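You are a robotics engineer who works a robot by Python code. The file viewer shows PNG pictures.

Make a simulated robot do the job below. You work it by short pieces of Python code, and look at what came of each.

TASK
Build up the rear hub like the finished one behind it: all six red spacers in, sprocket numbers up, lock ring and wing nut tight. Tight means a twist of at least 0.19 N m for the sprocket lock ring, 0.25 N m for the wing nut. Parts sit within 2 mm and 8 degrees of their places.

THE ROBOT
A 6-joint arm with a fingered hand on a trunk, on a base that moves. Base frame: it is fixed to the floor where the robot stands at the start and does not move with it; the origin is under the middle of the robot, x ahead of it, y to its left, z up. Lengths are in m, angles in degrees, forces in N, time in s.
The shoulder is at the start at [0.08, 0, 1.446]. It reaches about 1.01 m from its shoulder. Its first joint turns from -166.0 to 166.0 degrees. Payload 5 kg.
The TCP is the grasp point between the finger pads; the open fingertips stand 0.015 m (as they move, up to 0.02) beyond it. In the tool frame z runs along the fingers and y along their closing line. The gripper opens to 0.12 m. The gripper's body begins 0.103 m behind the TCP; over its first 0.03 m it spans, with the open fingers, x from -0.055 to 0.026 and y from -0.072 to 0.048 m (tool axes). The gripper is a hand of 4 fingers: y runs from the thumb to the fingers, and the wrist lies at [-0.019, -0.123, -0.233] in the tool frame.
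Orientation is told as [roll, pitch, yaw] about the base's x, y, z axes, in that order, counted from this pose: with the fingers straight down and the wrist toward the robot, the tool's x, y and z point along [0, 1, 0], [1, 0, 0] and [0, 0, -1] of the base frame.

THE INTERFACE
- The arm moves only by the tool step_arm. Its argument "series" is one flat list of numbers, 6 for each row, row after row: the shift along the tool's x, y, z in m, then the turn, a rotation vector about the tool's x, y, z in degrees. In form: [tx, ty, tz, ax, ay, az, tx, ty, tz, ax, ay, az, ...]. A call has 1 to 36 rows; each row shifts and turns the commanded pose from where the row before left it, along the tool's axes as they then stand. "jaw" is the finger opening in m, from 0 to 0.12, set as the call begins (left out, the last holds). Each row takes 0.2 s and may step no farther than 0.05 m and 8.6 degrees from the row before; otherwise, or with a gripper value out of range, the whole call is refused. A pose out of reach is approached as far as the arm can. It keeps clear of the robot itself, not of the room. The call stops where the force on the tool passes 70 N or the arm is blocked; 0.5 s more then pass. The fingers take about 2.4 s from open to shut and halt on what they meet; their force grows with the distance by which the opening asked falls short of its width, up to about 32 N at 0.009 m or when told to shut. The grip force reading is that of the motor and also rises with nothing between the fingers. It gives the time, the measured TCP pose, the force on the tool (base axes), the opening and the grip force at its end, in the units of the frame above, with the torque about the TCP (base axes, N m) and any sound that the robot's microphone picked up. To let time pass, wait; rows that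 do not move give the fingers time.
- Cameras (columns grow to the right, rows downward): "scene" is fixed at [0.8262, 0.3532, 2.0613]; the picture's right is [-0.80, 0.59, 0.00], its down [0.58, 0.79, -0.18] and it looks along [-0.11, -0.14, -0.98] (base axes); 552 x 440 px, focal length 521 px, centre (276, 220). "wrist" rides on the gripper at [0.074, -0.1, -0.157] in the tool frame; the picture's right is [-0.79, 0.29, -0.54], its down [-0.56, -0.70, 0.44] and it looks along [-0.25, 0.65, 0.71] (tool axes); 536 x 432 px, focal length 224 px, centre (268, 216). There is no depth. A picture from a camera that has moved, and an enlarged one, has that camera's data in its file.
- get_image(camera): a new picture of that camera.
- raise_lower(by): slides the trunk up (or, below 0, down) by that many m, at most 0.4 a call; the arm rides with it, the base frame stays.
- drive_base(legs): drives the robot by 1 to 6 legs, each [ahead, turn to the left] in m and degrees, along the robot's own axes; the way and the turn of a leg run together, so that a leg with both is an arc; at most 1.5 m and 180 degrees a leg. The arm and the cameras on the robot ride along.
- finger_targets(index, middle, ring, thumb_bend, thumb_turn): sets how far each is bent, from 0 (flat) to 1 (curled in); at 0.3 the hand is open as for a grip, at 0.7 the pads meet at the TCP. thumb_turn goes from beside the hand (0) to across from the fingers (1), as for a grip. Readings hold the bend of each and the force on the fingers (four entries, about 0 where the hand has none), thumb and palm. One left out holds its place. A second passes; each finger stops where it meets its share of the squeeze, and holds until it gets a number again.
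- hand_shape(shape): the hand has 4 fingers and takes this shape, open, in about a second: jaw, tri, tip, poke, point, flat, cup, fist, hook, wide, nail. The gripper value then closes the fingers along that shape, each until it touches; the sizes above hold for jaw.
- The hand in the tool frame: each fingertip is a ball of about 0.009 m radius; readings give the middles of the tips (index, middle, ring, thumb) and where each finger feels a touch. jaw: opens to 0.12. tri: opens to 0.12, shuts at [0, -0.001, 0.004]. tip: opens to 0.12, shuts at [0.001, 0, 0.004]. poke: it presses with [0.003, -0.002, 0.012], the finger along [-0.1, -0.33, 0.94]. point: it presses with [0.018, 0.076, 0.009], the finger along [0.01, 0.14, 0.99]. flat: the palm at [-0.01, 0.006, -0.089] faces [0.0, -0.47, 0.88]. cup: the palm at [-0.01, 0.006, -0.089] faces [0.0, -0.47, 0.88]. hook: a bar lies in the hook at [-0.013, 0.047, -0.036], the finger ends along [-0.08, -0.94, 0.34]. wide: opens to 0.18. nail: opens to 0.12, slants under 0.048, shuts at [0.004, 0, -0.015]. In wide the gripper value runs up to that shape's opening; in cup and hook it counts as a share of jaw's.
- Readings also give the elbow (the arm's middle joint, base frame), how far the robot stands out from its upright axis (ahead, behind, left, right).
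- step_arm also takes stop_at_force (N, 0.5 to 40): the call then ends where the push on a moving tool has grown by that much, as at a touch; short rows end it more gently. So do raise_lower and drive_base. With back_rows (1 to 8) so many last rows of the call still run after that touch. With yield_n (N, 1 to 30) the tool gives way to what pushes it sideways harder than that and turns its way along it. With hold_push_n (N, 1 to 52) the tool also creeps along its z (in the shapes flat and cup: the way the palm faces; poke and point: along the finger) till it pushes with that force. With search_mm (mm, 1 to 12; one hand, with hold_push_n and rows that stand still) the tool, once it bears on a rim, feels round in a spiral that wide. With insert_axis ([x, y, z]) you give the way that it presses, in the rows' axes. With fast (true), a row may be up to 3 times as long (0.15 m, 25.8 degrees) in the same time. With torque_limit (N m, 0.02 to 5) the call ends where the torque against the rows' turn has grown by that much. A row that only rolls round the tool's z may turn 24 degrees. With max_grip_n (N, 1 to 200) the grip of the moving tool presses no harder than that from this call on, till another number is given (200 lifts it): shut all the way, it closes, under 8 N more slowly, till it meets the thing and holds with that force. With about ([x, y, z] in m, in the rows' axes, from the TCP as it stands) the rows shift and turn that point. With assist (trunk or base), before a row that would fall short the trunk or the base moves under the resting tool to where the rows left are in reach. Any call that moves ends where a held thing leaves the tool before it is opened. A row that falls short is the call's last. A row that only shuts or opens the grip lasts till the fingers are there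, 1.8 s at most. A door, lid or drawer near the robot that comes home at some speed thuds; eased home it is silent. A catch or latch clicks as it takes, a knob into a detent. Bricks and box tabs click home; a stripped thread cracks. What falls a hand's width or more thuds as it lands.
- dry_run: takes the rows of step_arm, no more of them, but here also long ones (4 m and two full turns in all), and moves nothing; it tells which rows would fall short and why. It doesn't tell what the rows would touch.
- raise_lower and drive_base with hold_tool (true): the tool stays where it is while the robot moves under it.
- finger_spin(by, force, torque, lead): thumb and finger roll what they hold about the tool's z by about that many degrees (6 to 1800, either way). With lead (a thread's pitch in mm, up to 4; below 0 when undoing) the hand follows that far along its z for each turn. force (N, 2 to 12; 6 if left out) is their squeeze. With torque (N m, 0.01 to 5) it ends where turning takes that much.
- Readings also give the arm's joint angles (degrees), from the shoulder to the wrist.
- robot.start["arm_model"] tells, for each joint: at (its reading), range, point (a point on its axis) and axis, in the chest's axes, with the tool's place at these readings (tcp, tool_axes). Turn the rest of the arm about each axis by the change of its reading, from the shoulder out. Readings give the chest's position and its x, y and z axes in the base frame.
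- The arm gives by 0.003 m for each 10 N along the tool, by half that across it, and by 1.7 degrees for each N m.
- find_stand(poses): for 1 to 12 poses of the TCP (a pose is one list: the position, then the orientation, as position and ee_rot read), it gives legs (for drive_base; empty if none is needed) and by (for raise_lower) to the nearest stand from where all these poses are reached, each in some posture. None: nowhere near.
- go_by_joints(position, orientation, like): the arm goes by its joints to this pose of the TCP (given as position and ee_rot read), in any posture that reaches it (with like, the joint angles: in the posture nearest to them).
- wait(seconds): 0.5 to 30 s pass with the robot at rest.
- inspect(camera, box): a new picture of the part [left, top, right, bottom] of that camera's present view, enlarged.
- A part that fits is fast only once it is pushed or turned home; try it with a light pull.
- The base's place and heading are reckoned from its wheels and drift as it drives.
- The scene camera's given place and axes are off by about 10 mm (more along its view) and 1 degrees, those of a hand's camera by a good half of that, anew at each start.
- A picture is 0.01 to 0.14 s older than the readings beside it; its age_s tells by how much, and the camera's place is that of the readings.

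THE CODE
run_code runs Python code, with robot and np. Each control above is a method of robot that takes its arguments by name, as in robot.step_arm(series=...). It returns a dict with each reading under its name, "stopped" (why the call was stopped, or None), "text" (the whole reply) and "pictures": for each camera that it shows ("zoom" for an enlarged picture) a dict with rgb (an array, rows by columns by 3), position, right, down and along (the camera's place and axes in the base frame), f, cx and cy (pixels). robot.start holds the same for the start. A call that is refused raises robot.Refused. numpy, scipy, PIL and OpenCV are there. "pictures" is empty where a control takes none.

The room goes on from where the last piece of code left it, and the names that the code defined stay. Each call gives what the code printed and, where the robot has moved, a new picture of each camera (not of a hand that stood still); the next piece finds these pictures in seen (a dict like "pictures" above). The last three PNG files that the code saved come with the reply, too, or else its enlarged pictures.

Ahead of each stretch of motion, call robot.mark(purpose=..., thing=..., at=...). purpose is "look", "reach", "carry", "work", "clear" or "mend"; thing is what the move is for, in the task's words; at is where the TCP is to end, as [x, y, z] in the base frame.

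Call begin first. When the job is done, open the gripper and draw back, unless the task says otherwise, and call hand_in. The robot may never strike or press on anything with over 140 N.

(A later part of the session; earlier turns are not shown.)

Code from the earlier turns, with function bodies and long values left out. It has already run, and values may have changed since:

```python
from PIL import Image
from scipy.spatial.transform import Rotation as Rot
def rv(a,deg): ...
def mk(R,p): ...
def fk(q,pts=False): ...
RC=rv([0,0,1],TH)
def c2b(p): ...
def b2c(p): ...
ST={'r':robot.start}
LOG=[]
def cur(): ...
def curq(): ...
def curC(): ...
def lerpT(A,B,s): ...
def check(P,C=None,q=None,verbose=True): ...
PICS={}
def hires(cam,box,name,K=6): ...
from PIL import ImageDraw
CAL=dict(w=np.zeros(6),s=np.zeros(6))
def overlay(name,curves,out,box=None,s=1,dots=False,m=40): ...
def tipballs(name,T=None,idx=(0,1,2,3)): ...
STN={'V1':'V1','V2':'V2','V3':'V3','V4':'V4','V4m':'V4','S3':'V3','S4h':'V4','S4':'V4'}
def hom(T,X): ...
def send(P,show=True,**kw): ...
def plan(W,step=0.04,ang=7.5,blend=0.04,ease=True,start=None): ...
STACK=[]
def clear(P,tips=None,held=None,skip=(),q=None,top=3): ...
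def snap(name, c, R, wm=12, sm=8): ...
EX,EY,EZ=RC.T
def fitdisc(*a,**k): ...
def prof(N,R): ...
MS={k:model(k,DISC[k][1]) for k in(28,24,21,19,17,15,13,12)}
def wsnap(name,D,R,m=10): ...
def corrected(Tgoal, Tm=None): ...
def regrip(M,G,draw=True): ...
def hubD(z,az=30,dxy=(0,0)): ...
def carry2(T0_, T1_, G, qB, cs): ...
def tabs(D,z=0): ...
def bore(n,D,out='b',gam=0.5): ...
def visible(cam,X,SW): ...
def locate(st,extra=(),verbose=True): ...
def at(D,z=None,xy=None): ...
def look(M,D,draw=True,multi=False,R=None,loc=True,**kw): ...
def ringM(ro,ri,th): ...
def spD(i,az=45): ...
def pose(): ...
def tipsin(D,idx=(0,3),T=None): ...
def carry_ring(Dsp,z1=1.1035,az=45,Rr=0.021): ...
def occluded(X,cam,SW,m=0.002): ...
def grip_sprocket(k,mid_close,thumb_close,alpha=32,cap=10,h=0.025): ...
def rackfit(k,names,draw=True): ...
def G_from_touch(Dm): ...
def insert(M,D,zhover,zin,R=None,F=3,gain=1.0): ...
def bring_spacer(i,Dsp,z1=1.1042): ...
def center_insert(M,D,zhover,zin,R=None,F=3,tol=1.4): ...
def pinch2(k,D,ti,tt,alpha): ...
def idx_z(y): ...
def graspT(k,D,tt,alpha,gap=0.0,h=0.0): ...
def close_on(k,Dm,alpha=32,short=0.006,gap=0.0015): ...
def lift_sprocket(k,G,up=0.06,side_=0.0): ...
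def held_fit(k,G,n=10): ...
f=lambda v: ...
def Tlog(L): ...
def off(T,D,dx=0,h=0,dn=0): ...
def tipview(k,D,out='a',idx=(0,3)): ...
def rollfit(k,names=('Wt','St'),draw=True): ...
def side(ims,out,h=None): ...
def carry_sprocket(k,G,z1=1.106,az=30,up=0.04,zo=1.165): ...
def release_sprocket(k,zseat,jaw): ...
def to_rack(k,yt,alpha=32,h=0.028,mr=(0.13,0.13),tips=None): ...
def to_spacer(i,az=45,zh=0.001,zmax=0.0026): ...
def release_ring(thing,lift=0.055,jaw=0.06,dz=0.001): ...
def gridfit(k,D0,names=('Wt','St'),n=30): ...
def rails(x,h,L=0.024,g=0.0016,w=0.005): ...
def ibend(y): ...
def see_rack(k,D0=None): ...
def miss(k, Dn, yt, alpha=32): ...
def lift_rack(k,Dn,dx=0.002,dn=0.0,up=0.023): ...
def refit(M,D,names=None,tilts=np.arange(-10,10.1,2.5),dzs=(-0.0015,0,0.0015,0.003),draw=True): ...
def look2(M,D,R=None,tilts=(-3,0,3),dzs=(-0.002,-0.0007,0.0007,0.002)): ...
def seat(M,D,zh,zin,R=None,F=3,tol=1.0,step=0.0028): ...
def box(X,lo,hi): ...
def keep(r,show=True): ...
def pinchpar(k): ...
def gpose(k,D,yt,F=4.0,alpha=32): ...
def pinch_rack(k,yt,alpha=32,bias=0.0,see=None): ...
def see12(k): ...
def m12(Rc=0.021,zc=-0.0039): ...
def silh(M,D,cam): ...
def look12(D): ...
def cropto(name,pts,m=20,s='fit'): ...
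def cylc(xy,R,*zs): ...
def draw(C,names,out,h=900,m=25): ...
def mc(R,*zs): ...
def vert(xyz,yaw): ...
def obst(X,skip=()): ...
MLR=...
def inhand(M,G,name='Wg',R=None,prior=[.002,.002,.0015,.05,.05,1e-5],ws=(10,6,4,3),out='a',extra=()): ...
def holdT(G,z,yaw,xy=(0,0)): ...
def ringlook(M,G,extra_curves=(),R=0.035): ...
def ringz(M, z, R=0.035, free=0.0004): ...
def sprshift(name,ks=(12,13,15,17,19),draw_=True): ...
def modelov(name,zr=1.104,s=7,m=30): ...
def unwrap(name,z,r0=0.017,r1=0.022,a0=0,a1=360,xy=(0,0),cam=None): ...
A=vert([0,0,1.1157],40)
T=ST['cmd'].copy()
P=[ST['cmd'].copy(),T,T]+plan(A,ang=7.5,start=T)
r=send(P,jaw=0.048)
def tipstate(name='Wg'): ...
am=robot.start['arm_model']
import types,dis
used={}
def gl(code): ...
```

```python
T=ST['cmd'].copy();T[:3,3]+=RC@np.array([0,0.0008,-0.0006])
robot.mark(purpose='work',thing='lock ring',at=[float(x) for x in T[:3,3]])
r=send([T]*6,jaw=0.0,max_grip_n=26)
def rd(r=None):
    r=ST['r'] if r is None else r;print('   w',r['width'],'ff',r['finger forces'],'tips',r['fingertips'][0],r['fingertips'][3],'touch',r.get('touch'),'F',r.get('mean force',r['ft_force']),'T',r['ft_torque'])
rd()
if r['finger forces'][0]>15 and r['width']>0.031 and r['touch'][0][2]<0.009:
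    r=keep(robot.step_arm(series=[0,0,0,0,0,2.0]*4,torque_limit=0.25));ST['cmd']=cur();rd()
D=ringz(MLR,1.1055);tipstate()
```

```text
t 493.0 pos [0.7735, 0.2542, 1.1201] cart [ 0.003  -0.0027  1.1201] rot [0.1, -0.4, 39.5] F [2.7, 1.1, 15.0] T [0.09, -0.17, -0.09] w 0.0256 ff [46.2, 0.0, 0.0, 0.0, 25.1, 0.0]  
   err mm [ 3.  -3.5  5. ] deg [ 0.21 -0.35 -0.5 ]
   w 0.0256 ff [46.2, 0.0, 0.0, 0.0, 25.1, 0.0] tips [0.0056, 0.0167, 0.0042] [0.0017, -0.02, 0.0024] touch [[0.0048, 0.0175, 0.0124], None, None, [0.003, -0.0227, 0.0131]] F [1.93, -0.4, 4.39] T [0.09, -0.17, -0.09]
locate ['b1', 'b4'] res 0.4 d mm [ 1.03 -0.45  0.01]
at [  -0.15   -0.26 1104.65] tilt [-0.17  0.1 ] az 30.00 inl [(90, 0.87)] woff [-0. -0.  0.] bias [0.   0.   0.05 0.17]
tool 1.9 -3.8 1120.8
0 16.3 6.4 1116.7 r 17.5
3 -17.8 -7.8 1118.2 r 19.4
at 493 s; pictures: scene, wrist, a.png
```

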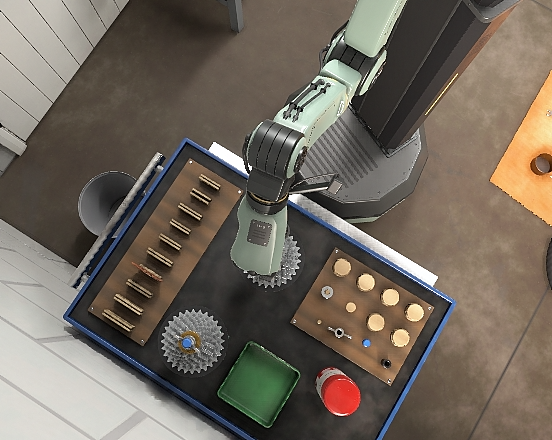

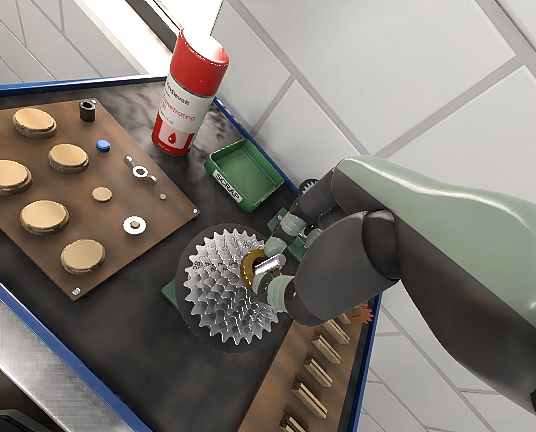

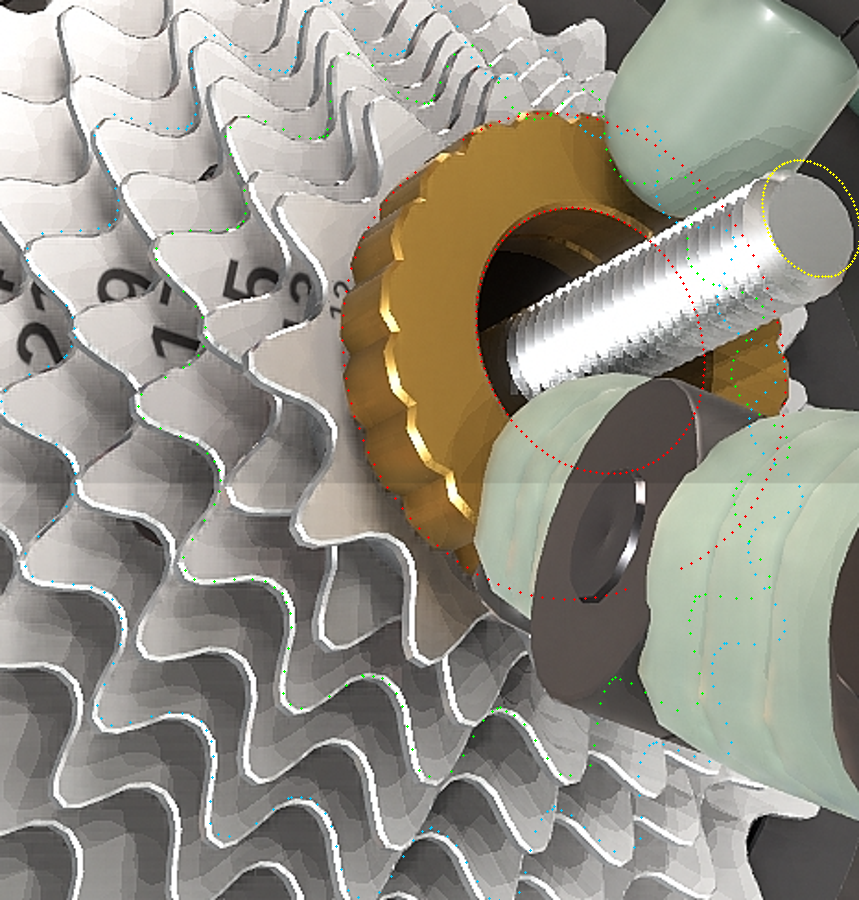

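```python
M=MS[12];Pp=M['P'][~M.get('hole0',M['hole'])];rr=np.hypot(*Pp.T);aa=np.degrees(np.arctan2(Pp[:,1],Pp[:,0]))
k=(aa>-1)&(aa<31);print(np.c_[aa[k],rr[k]*1000][np.argsort(aa[k])][::2].round(1).T)
res=sprshift('R1',ks=(12,13));res=sprshift('R0',ks=(12,13))
im=unwrap('R0',1.1004,r0=0.019,r1=0.029,a0=60,a1=180);im2=unwrap('R1',1.1004,r0=0.019,r1=0.029,a0=0,a1=120)
I=Image.fromarray(np.vstack([im,im2])).resize((1440,1200));d=ImageDraw.Draw(I)
for a in range(0,121,10):
    d.line([(a*12,0),(a*12,1200)],fill=(255,0,0));d.text((a*12+3,5),str(a+60),fill=(0,0,255));d.text((a*12+3,605),str(a),fill=(0,0,255))
I.save('a.png')
```

```text
[[ 0.   2.1  4.3  6.4  8.6 10.7 12.9 15.  17.1 19.3 21.4 23.6 25.7 27.9
  30. ]
 [20.5 20.7 21.1 21.9 23.2 24.8 26.2 26.5 26.2 24.8 23.2 21.9 21.1 20.7
  20.5]]
12 [13.1 30.   0.   4.  97. ]
13 [32.5 30.5 -2.5  2.5 50. ]
12 [10.6 29.   2.   1.  93. ]
13 [17.9 31.  -1.   0.  50. ]
at 493 s; pictures: a.png
```

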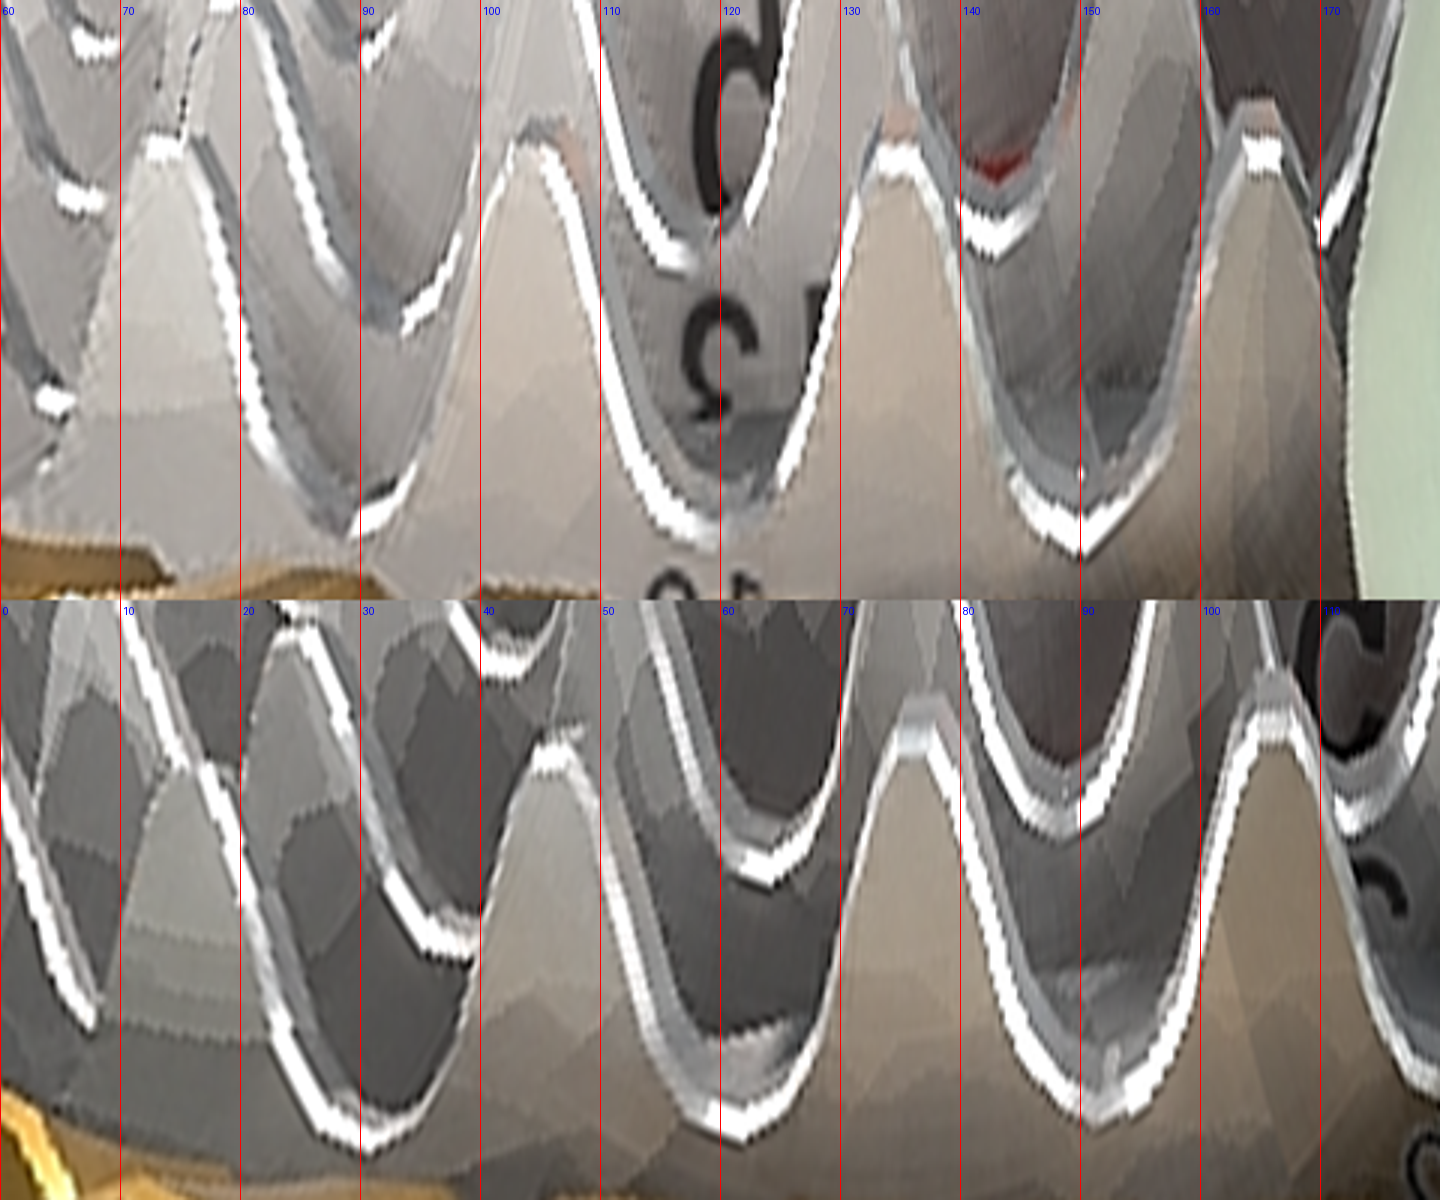

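```python
A=vert([0,0,1.1127],30);A[:3,:3]=A[:3,:3]@rv([1,0,0],-2.6)
tips=np.array([[0,0.0262,0.0049],[0,-0.0268,0.003]]);print([f(b2c(x)) for x in hom(A,tips)])
if hom(A,tips)[1,2]>hom(A,tips)[0,2]+0.002:
    A=vert([0,0,1.1127],30);A[:3,:3]=A[:3,:3]@rv([1,0,0],2.6);print([f(b2c(x)) for x in hom(A,tips)])
GR=A.copy()
robot.mark(purpose='mend',thing='lock ring',at=[float(x) for x in A[:3,3]])
U=ST['cmd'].copy();U[2,3]+=0.003
P=[U,U,U]+plan(A,step=0.003,ang=4,start=U)
m,e=check(P);assert m>1 and e<1e-3
r=send(P,jaw=0.046);rd()
D=ringz(MLR,1.1055);tipstate()
```

```text
['26.2 3.3 1109.0', '-26.4 -3.3 1108.5']
rows 8 margin 19 err 0.0 maxdq 2.9 end q [-26.  12. 119.   3. -92.  -3.]
t 494.9 pos [0.7699, 0.2546, 1.1124] cart [-0.0002 -0.001   1.1124] rot [0.3, -2.1, 29.9] F [-0.3, -0.3, 1.2] T [0.0, -0.01, 0.01] w 0.0466 ff [0.0, 0.0, 0.0, 0.1, 0.2, 0.0]  
   err mm [-0.2 -1.  -0.3] deg [ 0.24  0.53 -0.09]
   w 0.0466 ff [0.0, 0.0, 0.0, 0.1, 0.2, 0.0] tips [0.001, 0.0316, 0.0044] [0.0001, -0.0333, 0.004] touch [None, None, None, None] F [-0.3, -0.3, 1.2] T [0.0, -0.01, 0.01]
locate ['b1', 'b4', 'mL'] res 0.3 d mm [0.35 0.63 0.27]
at [  -0.27   -0.37 1105.07] tilt [-0.43  0.16] az 30.00 inl [(144, 0.9)] woff [-0. -0.  0.] bias [0.   0.   0.03 0.11]
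tool -0.8 -1.9 1112.7
0 30.6 2.9 1109.4 r 30.7
3 -33.7 -5.7 1107.4 r 34.2
at 495 s; pictures: scene, wrist, a.png
```

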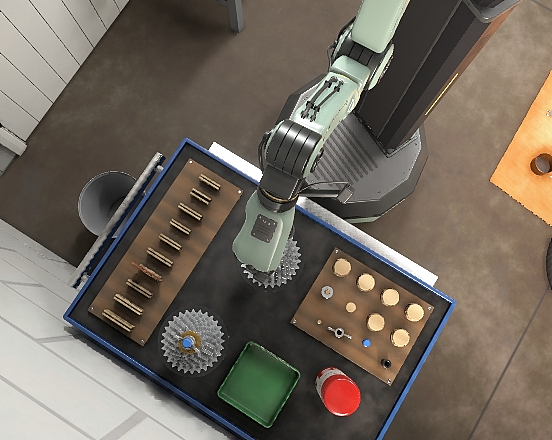

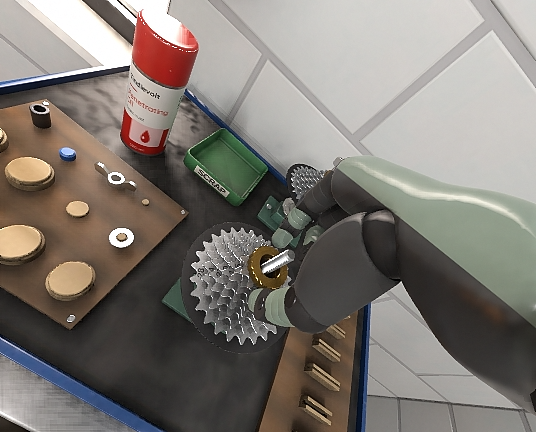

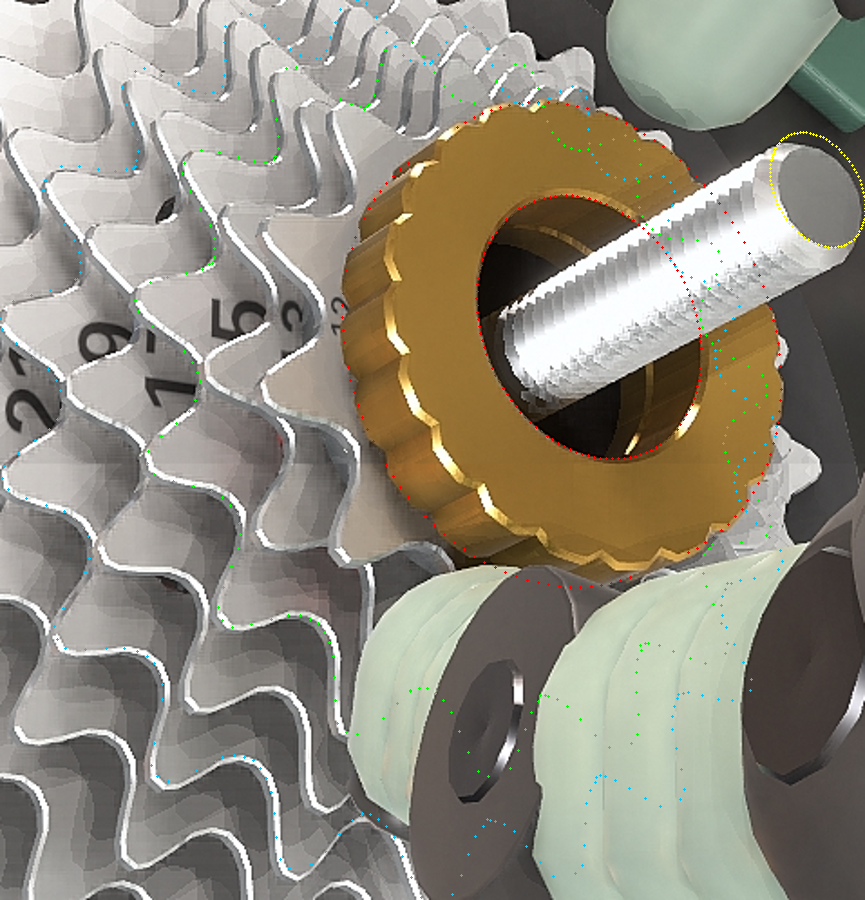

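```python
T=ST['cmd'].copy();T[:3,3]+=RC@np.array([0.0007,0.0013,-0.0002])
robot.mark(purpose='work',thing='lock ring',at=[float(x) for x in T[:3,3]])
r=send([T]*5,jaw=0.01,max_grip_n=15);rd()
def keepW(n):
    PICS[n]=PICS['Wg'];STN[n]=n;CAL['TT'][n]=CAL['TT']['Wg'].copy()
D=ringz(MLR,1.1055);tipstate();keepW('R3')
if r['finger forces'][0]>10 and r['width']>0.032 and r['touch'][0][2]<0.009 and r['touch'][3][2]<0.009:
    r=keep(robot.step_arm(series=[0,0,0,0,0,2.0]*4,torque_limit=0.25));ST['cmd']=cur();rd()
    D=ringz(MLR,1.1055);tipstate();keepW('R4')
```

```text
t 496.5 pos [0.7699, 0.2569, 1.1126] cart [0.0007 0.0012 1.1126] rot [0.3, -2.0, 29.8] F [-1.3, -1.2, 2.1] T [-0.02, 0.06, -0.03] w 0.0349 ff [8.5, 0.0, 0.1, 0.0, 10.1, 0.0]  
   err mm [ 0.  -0.1  0.1] deg [ 0.22  0.63 -0.19]
   w 0.0349 ff [8.5, 0.0, 0.1, 0.0, 10.1, 0.0] tips [0.001, 0.0237, 0.0051] [0.0003, -0.0274, 0.004] touch [[0.0012, 0.0192, 0.0062], None, None, [0.0001, -0.0234, 0.0056]] F [-0.41, -1.01, 2.0] T [-0.02, 0.06, -0.03]
locate ['b1', 'b4', 'mL'] res 0.6 d mm [-0.1   1.15  0.96]
at [  -0.22   -0.3  1105.2 ] tilt [-0.17  0.08] az 30.00 inl [(102, 0.89)] woff [-0. -0.  0.] bias [-0.    0.    0.05  0.05]
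tool 0.1 -0.2 1112.6
0 23.6 3.7 1108.4 r 23.9
3 -27.0 -3.1 1107.7 r 27.2
at 496 s; pictures: scene, wrist, a.png
```

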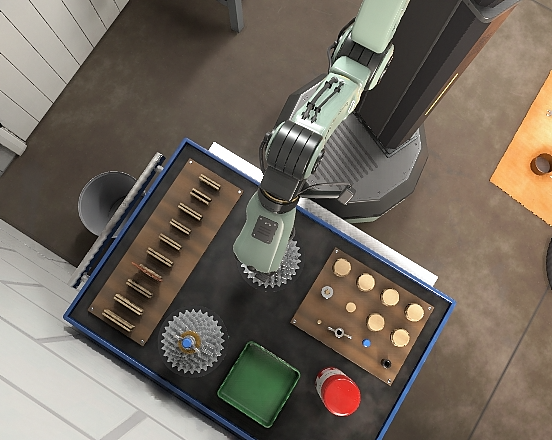

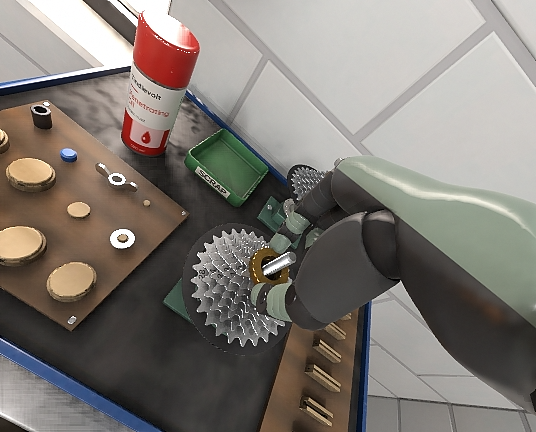

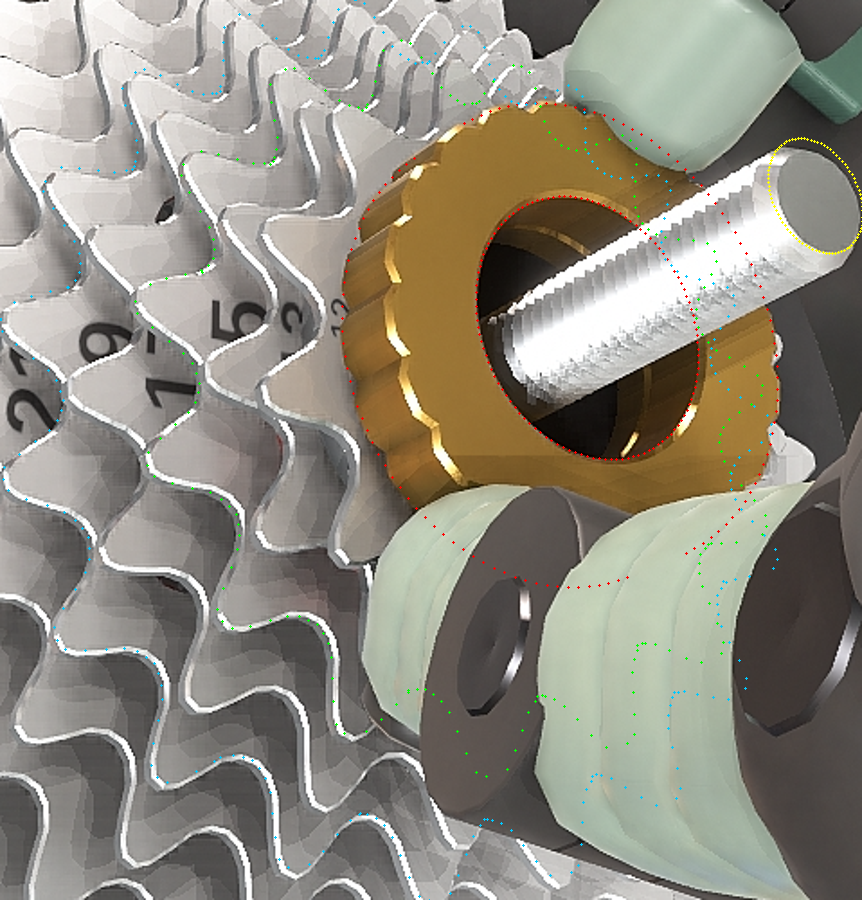

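```python
r=keep(robot.step_arm(series=[0,0,0,0,0,0]*2+[0,0,0,0,0,2.0]*4,torque_limit=0.25,jaw=0.0,max_grip_n=18));ST['cmd']=cur();rd();print(r['gripper_force'])
D=ringz(MLR,1.1055);tipstate();keepW('R4')
def phase(n):
    D=fitdisc(MLR,hubD(1.1055),[n],ws=(6,4,3),wsig=1e-5,prior=[.001,.001,1e-5,1e-4,1e-4,1e-5],verbose=False);c=b2c(D[:3,3])
    return unwrap(n,1.109,xy=c[:2])
Image.fromarray(np.vstack([phase(n) for n in('R0','R1','R3','R4')])).save('b.png')
```

```text
t 498.0 pos [0.7696, 0.2569, 1.1133] cart [0.0004 0.0013 1.1133] rot [0.7, -2.2, 22.4] F [-1.1, 2.0, 2.7] T [-0.06, 0.04, 0.27] w 0.0325 ff [21.0, 0.1, 0.1, 0.0, 21.6, 0.0]  
   w 0.0325 ff [21.0, 0.1, 0.1, 0.0, 21.6, 0.0] tips [0.0013, 0.0245, 0.0033] [-0.0045, -0.027, 0.0028] touch [[-0.0003, 0.019, 0.0059], None, None, [-0.0034, -0.0214, 0.0037]] F [-1.1, 2.0, 2.7] T [-0.06, 0.04, 0.27]
18.1
locate ['b1', 'b4', 'mL'] res 0.3 d mm [0.25 0.6  0.29]
at [  -0.36   -0.37 1104.9 ] tilt [-0.26  0.23] az 30.00 inl [(110, 0.92)] woff [-0. -0. -0.] bias [-0.   -0.    0.04  0.06]
tool -0.2 1.2 1112.5
0 24.4 2.3 1110.1 r 24.5
3 -27.2 -3.0 1108.6 r 27.3
at 498 s; pictures: scene, wrist, a.png, b.png
```

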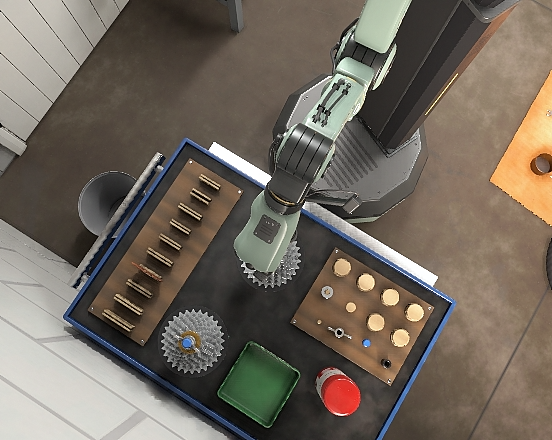

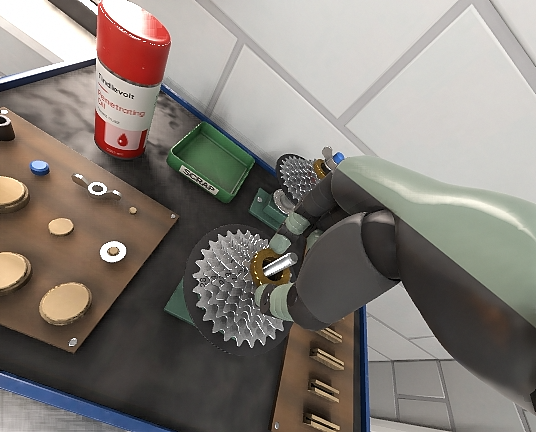

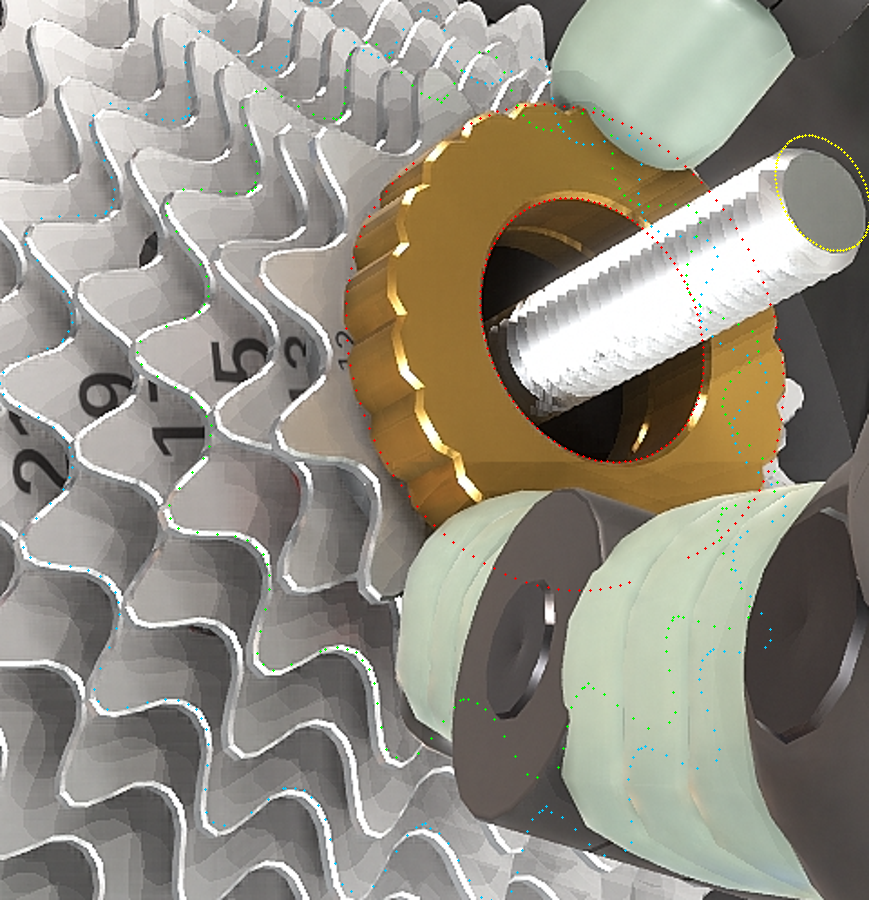

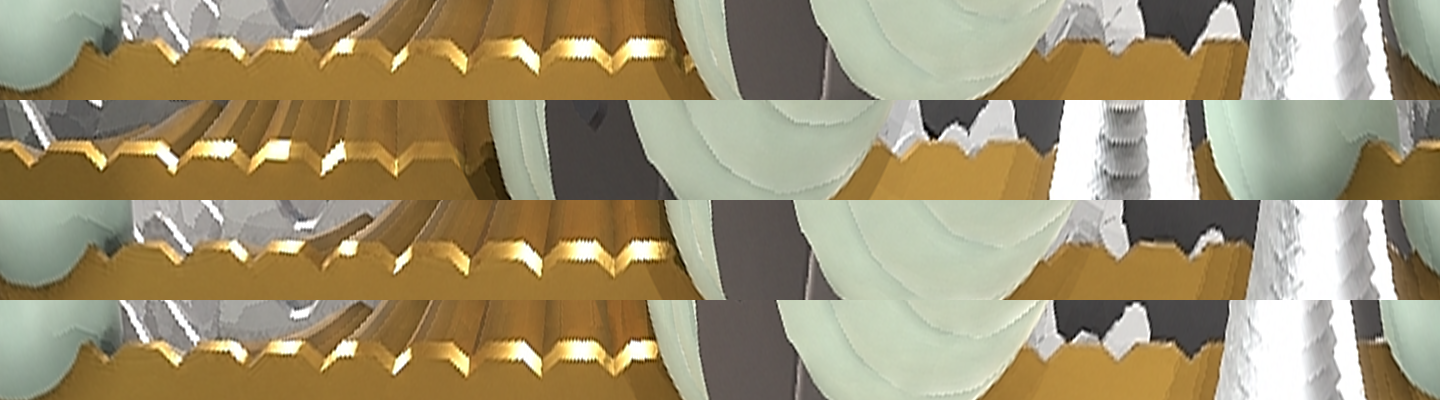

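```python
r=keep(robot.step_arm(series=[0,0,0,0,0,1.0]*2+[0]*6,torque_limit=0.08));ST['cmd']=cur();rd();print(r['gripper_force'])
D=ringz(MLR,1.1055);tipstate();keepW('R5')
Image.fromarray(np.vstack([phase(n) for n in('R0','R3','R4','R5')])).save('b.png')
```

```text
t 498.6 pos [0.7697, 0.2568, 1.1133] cart [0.0005 0.0011 1.1133] rot [0.6, -2.1, 20.4] F [-2.0, 1.7, 3.1] T [0.01, -0.02, 0.33] w 0.0322 ff [21.5, 0.0, 0.1, 0.0, 21.1, 0.0]  
   w 0.0322 ff [21.5, 0.0, 0.1, 0.0, 21.1, 0.0] tips [0.0013, 0.0245, 0.0033] [-0.0045, -0.027, 0.0028] touch [[-0.0001, 0.0187, 0.0052], None, None, [-0.0032, -0.0218, 0.0045]] F [-2.0, 1.7, 3.1] T [0.01, -0.02, 0.33]
18.3
locate ['rnl', 'b1', 'b4', 'mL'] res 0.6 d mm [ 0.18  0.75 -0.05]
at [  -0.33   -0.3  1105.53] tilt [0.03 0.4 ] az 30.00 inl [(113, 0.92)] woff [-0. -0.  0.] bias [-0.    0.    0.01  0.08]
tool -0.1 1.3 1113.0
0 24.5 1.5 1110.6 r 24.6
3 -27.2 -1.9 1109.2 r 27.3
at 499 s; pictures: scene, wrist, a.png, b.png
```

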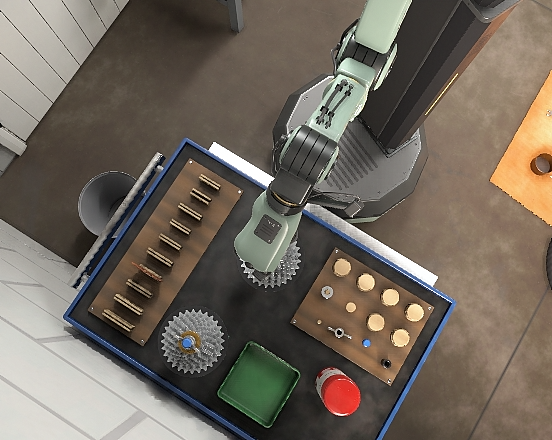

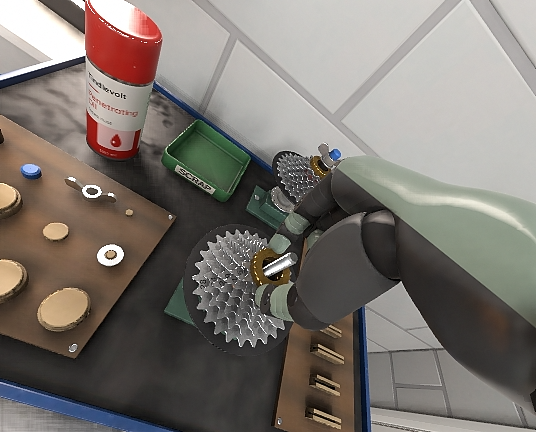

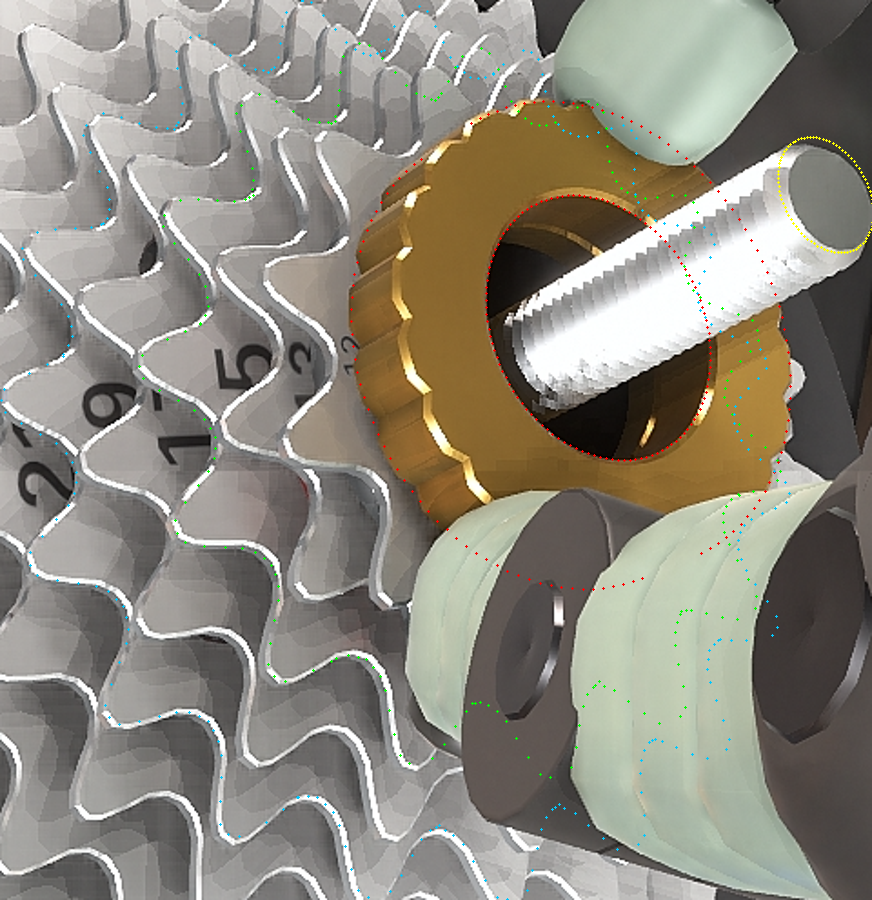

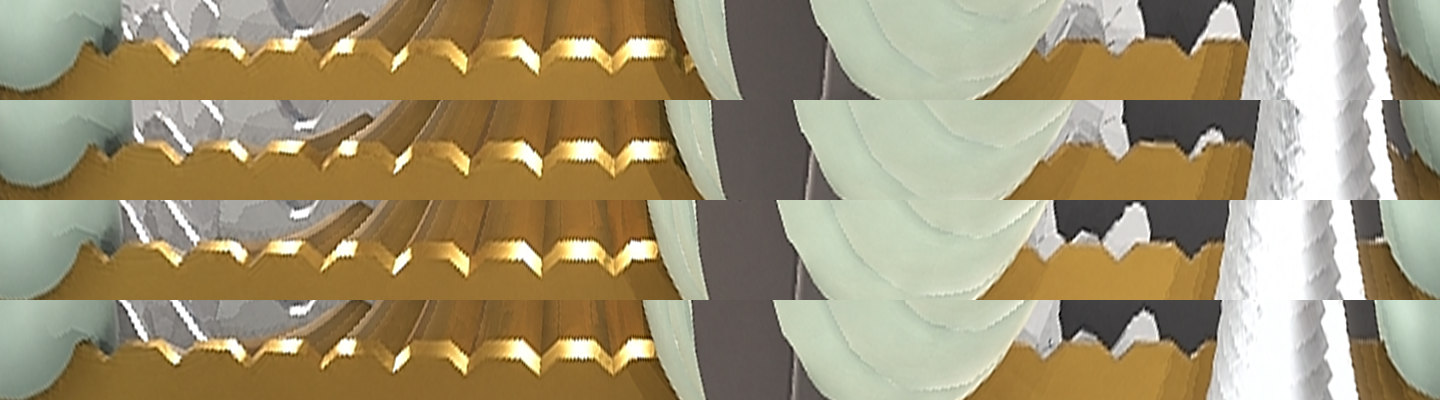

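```python
STACK.append((0.020,1.1090))
SL=(0.0517,0.3073)
A0=ST['cmd'].copy();A1=A0.copy();A1[2,3]+=0.002
W=[vert([0,0,1.175],24),vert([0.015,0.10,1.175],35),vert([SL[0],SL[1]-0.01,1.08],50),vert([SL[0],SL[1],1.018],52)]
P=[A0,A0,A1]+plan(W,step=0.04,start=A1)
tipsO=[[0,0.032,0.005],[-0.011,-0.004,-0.058],[-0.033,-0.007,-0.067],[0,-0.033,0.003]]
check(P);clear(P[4:],tips=tipsO,top=6)
clear([vert([SL[0],SL[1],0.9905],52)],tips=tipsO,top=6,skip=('sleeve',))
draw(cylc(SL,0.0085,0.9905,0.9674),['Sp','Wp4'],'a',h=600)
```

```text
rows 16 margin 11 err 0.0 maxdq 6.3 end q [-53.  28.  78.  -1. -69.   1.]
clear: [(('hand', 'can'), 4.9, 8), (('hand', 'axle'), 23.5, 0), (('hand', 'sleeve'), 23.5, 11), (('hand', 'pegs'), 27.5, 11), (('hand', 'table'), 36.5, 11), (('hand', 'st10'), 38.4, 0)]
clear: [(('hand', 'pegs'), 7.6, 0), (('hand', 'table'), 9.0, 0), (('hand', 'can'), 12.2, 0), (('hand', 'cap'), 23.6, 0), (('hand', 'wings'), 60.7, 0), (('hand', 'nut'), 80.3, 0)]
at 499 s; pictures: a.png
```

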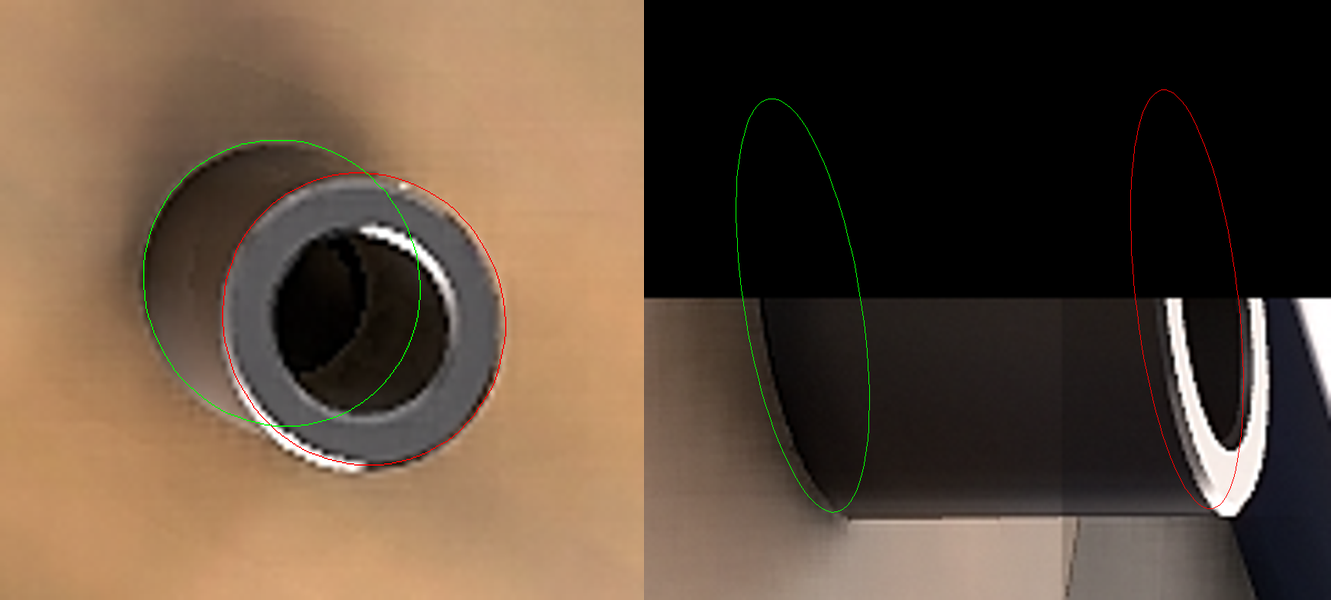

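```python
for yaw in (45,55,65,75,85):
    W=[vert([0,0,1.175],24),vert([-0.005,0.12,1.175],24+(yaw-24)*0.45),vert([SL[0]-0.02,SL[1]-0.003,1.085],yaw-2),vert([SL[0],SL[1],1.018],yaw)]
    P=[A0,A0,A1]+plan(W,step=0.04,start=A1)
    print(yaw);check(P);clear(P[4:]+[vert([SL[0],SL[1],0.9905],yaw)],tips=tipsO,top=4,skip=('sleeve',))
```

```text
45
rows 16 margin 10 err 0.0 maxdq 7.2 end q [-55.  28.  78.  -6. -70.  10.]
clear: [(('hand', 'pegs'), 4.7, 12), (('hand', 'table'), 9.0, 12), (('hand', 'can'), 10.3, 11), (('hand', 'axle'), 23.4, 0)]
55
rows 16 margin 10 err 0.0 maxdq 7.3 end q [-53.  28.  78.   2. -69.  -3.]
clear: [(('hand', 'pegs'), 9.0, 12), (('hand', 'table'), 9.0, 12), (('hand', 'can'), 12.9, 11), (('hand', 'cap'), 22.0, 12)]
65
rows 16 margin 10 err 0.0 maxdq 7.6 end q [-51.  29.  76.   9. -69. -15.]
clear: [(('hand', 'table'), 9.0, 12), (('hand', 'pegs'), 14.1, 12), (('hand', 'can'), 16.5, 11), (('hand', 'cap'), 16.8, 12)]
75
rows 16 margin 10 err 0.0 maxdq 8.1 end q [-49.  31.  73.  16. -71. -27.]
clear: [(('hand', 'table'), 9.0, 12), (('hand', 'cap'), 12.3, 12), (('hand', 'can'), 18.3, 11), (('hand', 'pegs'), 19.6, 12)]
85
rows 17 margin 10 err 0.0 maxdq 8.3 end q [-47.  33.  69.  23. -73. -39.]
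clear: [(('hand', 'cap'), 9.0, 13), (('hand', 'table'), 9.0, 13), (('hand', 'can'), 16.3, 13), (('hand', 'axle'), 22.7, 0)]
at 499 s; pictures: none, as the robot has not moved
```

```python
yaw=62
W=[vert([0,0,1.175],24),vert([-0.005,0.12,1.175],41),vert([SL[0]-0.015,SL[1]-0.002,1.085],yaw-2),vert([SL[0],SL[1],1.03],yaw),vert([SL[0],SL[1],0.994],yaw)]
P=[A0,A0,A1]+plan(W,step=0.04,start=A1)
m,e=check(P);assert m>1 and e<1e-3
clear(P[4:],tips=tipsO,top=4)
robot.mark(purpose='clear',thing='lock ring',at=[float(x) for x in W[0][:3,3]])
k=next(i for i,T in enumerate(P) if T[2,3]>1.16)+1
robot.mark(purpose='reach',thing='sleeve',at=[float(x) for x in W[-1][:3,3]])
r=send(P,jaw=0.046);rd()
snap('76',c2b([SL[0],SL[1],0.98]),0.04);T=locate('W76');print(f(b2c(T[:3,3])))
draw(cylc(SL,0.0085,0.9905,0.9674)+cylc(SL,0.0056,0.9905)+tipballs('W76',T,idx=(0,3)),['W76'],'a',h=900)
```

```text
rows 17 margin 10 err 0.0 maxdq 7.4 end q [-51.  28.  73.   7. -65. -12.]
clear: [(('hand', 'table'), 12.5, 12), (('hand', 'pegs'), 13.7, 12), (('hand', 'sleeve'), 14.5, 12), (('hand', 'can'), 15.2, 11)]
t 503.3 pos [0.7006, 0.5589, 0.994] cart [0.0543 0.3063 0.994 ] rot [0.1, 0.0, 61.6] F [0.1, 0.0, -0.2] T [0.0, -0.01, -0.01] w 0.0473 ff [0.0, 0.0, 0.1, 0.1, 0.0, 0.0]  
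   err mm [ 2.6 -1.   0. ] deg [ 0.08  0.06 -0.4 ]
   w 0.0473 ff [0.0, 0.0, 0.1, 0.1, 0.0, 0.0] tips [0.0001, 0.0323, 0.0053] [-0.0007, -0.0342, 0.0028] touch [None, None, None, None] F [0.1, 0.0, -0.2] T [0.0, -0.01, -0.01]
locate ['b2'] res 0.2 d mm [0.49 0.73 0.05]
54.4 305.6 992.8
at 503 s; pictures: scene, wrist, a.png
```

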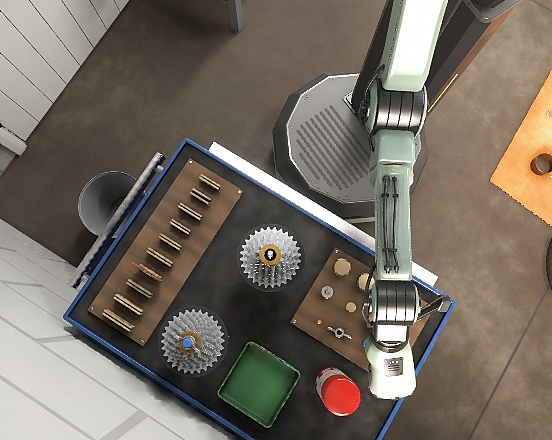

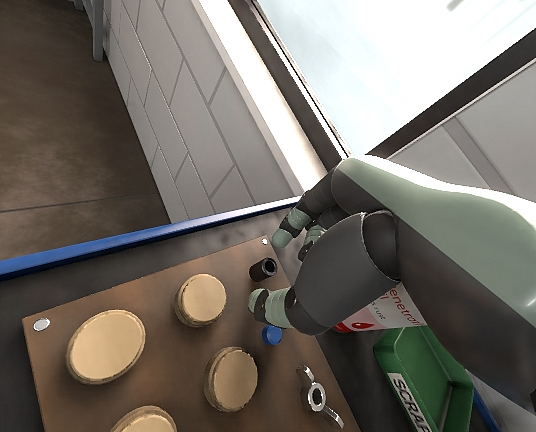

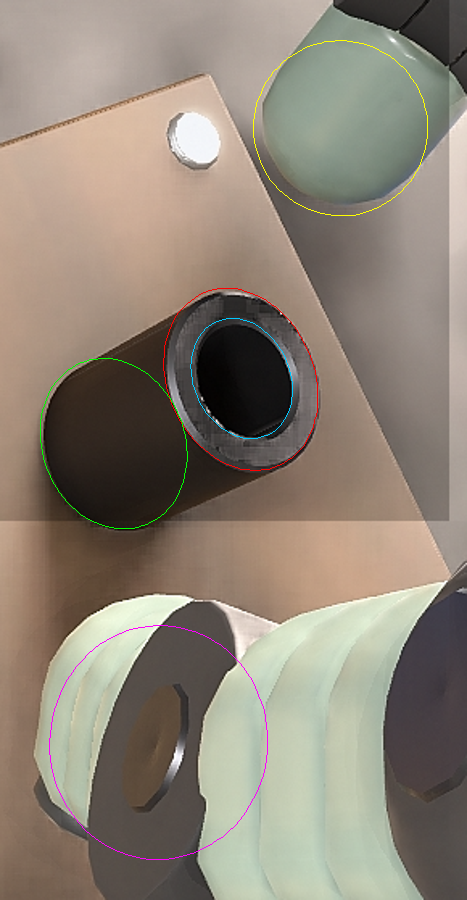

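```python
hires('scene',[230,218,312,298],'Sring')
T=ST['cmd'].copy();T[:3,3]+=RC@np.array([-0.0025,0.0014,-0.0030])
r=send([lerpT(ST['cmd'],T,0.6),T]+[T]*6,jaw=0.006,max_grip_n=8);rd()
snap('77',c2b([SL[0],SL[1],0.98]),0.035);T=locate('W77');print(f(b2c(T[:3,3])))
side([overlay('W77',cylc(SL,0.0085,0.9905,0.9674)+cylc(SL,0.0056,0.9905)+tipballs('W77',T,idx=(0,3)),None,s='fit',m=25),Image.fromarray(PICS['Sring']['rgb'])],'a',h=900)
```

```text
t 505.4 pos [0.6998, 0.5609, 0.9893] cart [0.0543 0.3085 0.9893] rot [0.1, 0.0, 61.4] F [0.4, 0.5, -0.5] T [0.01, 0.0, 0.03] w 0.0125 ff [6.4, 0.0, 0.1, 0.1, 6.4, 0.0]  
   err mm [ 5.1 -0.2 -1.7] deg [ 0.08  0.06 -0.6 ]
   w 0.0125 ff [6.4, 0.0, 0.1, 0.1, 6.4, 0.0] tips [0.0023, 0.0139, 0.0045] [-0.0005, -0.0161, 0.0022] touch [[0.0019, 0.0082, 0.005], None, None, [0.0001, -0.0084, 0.0034]] F [-0.24, -0.19, -0.1] T [0.01, 0.0, 0.03]
locate ['b2'] res 0.1 d mm [ 0.52  0.22 -0.02]
53.2 306.7 989.3
at 505 s; pictures: scene, wrist, a.png
```

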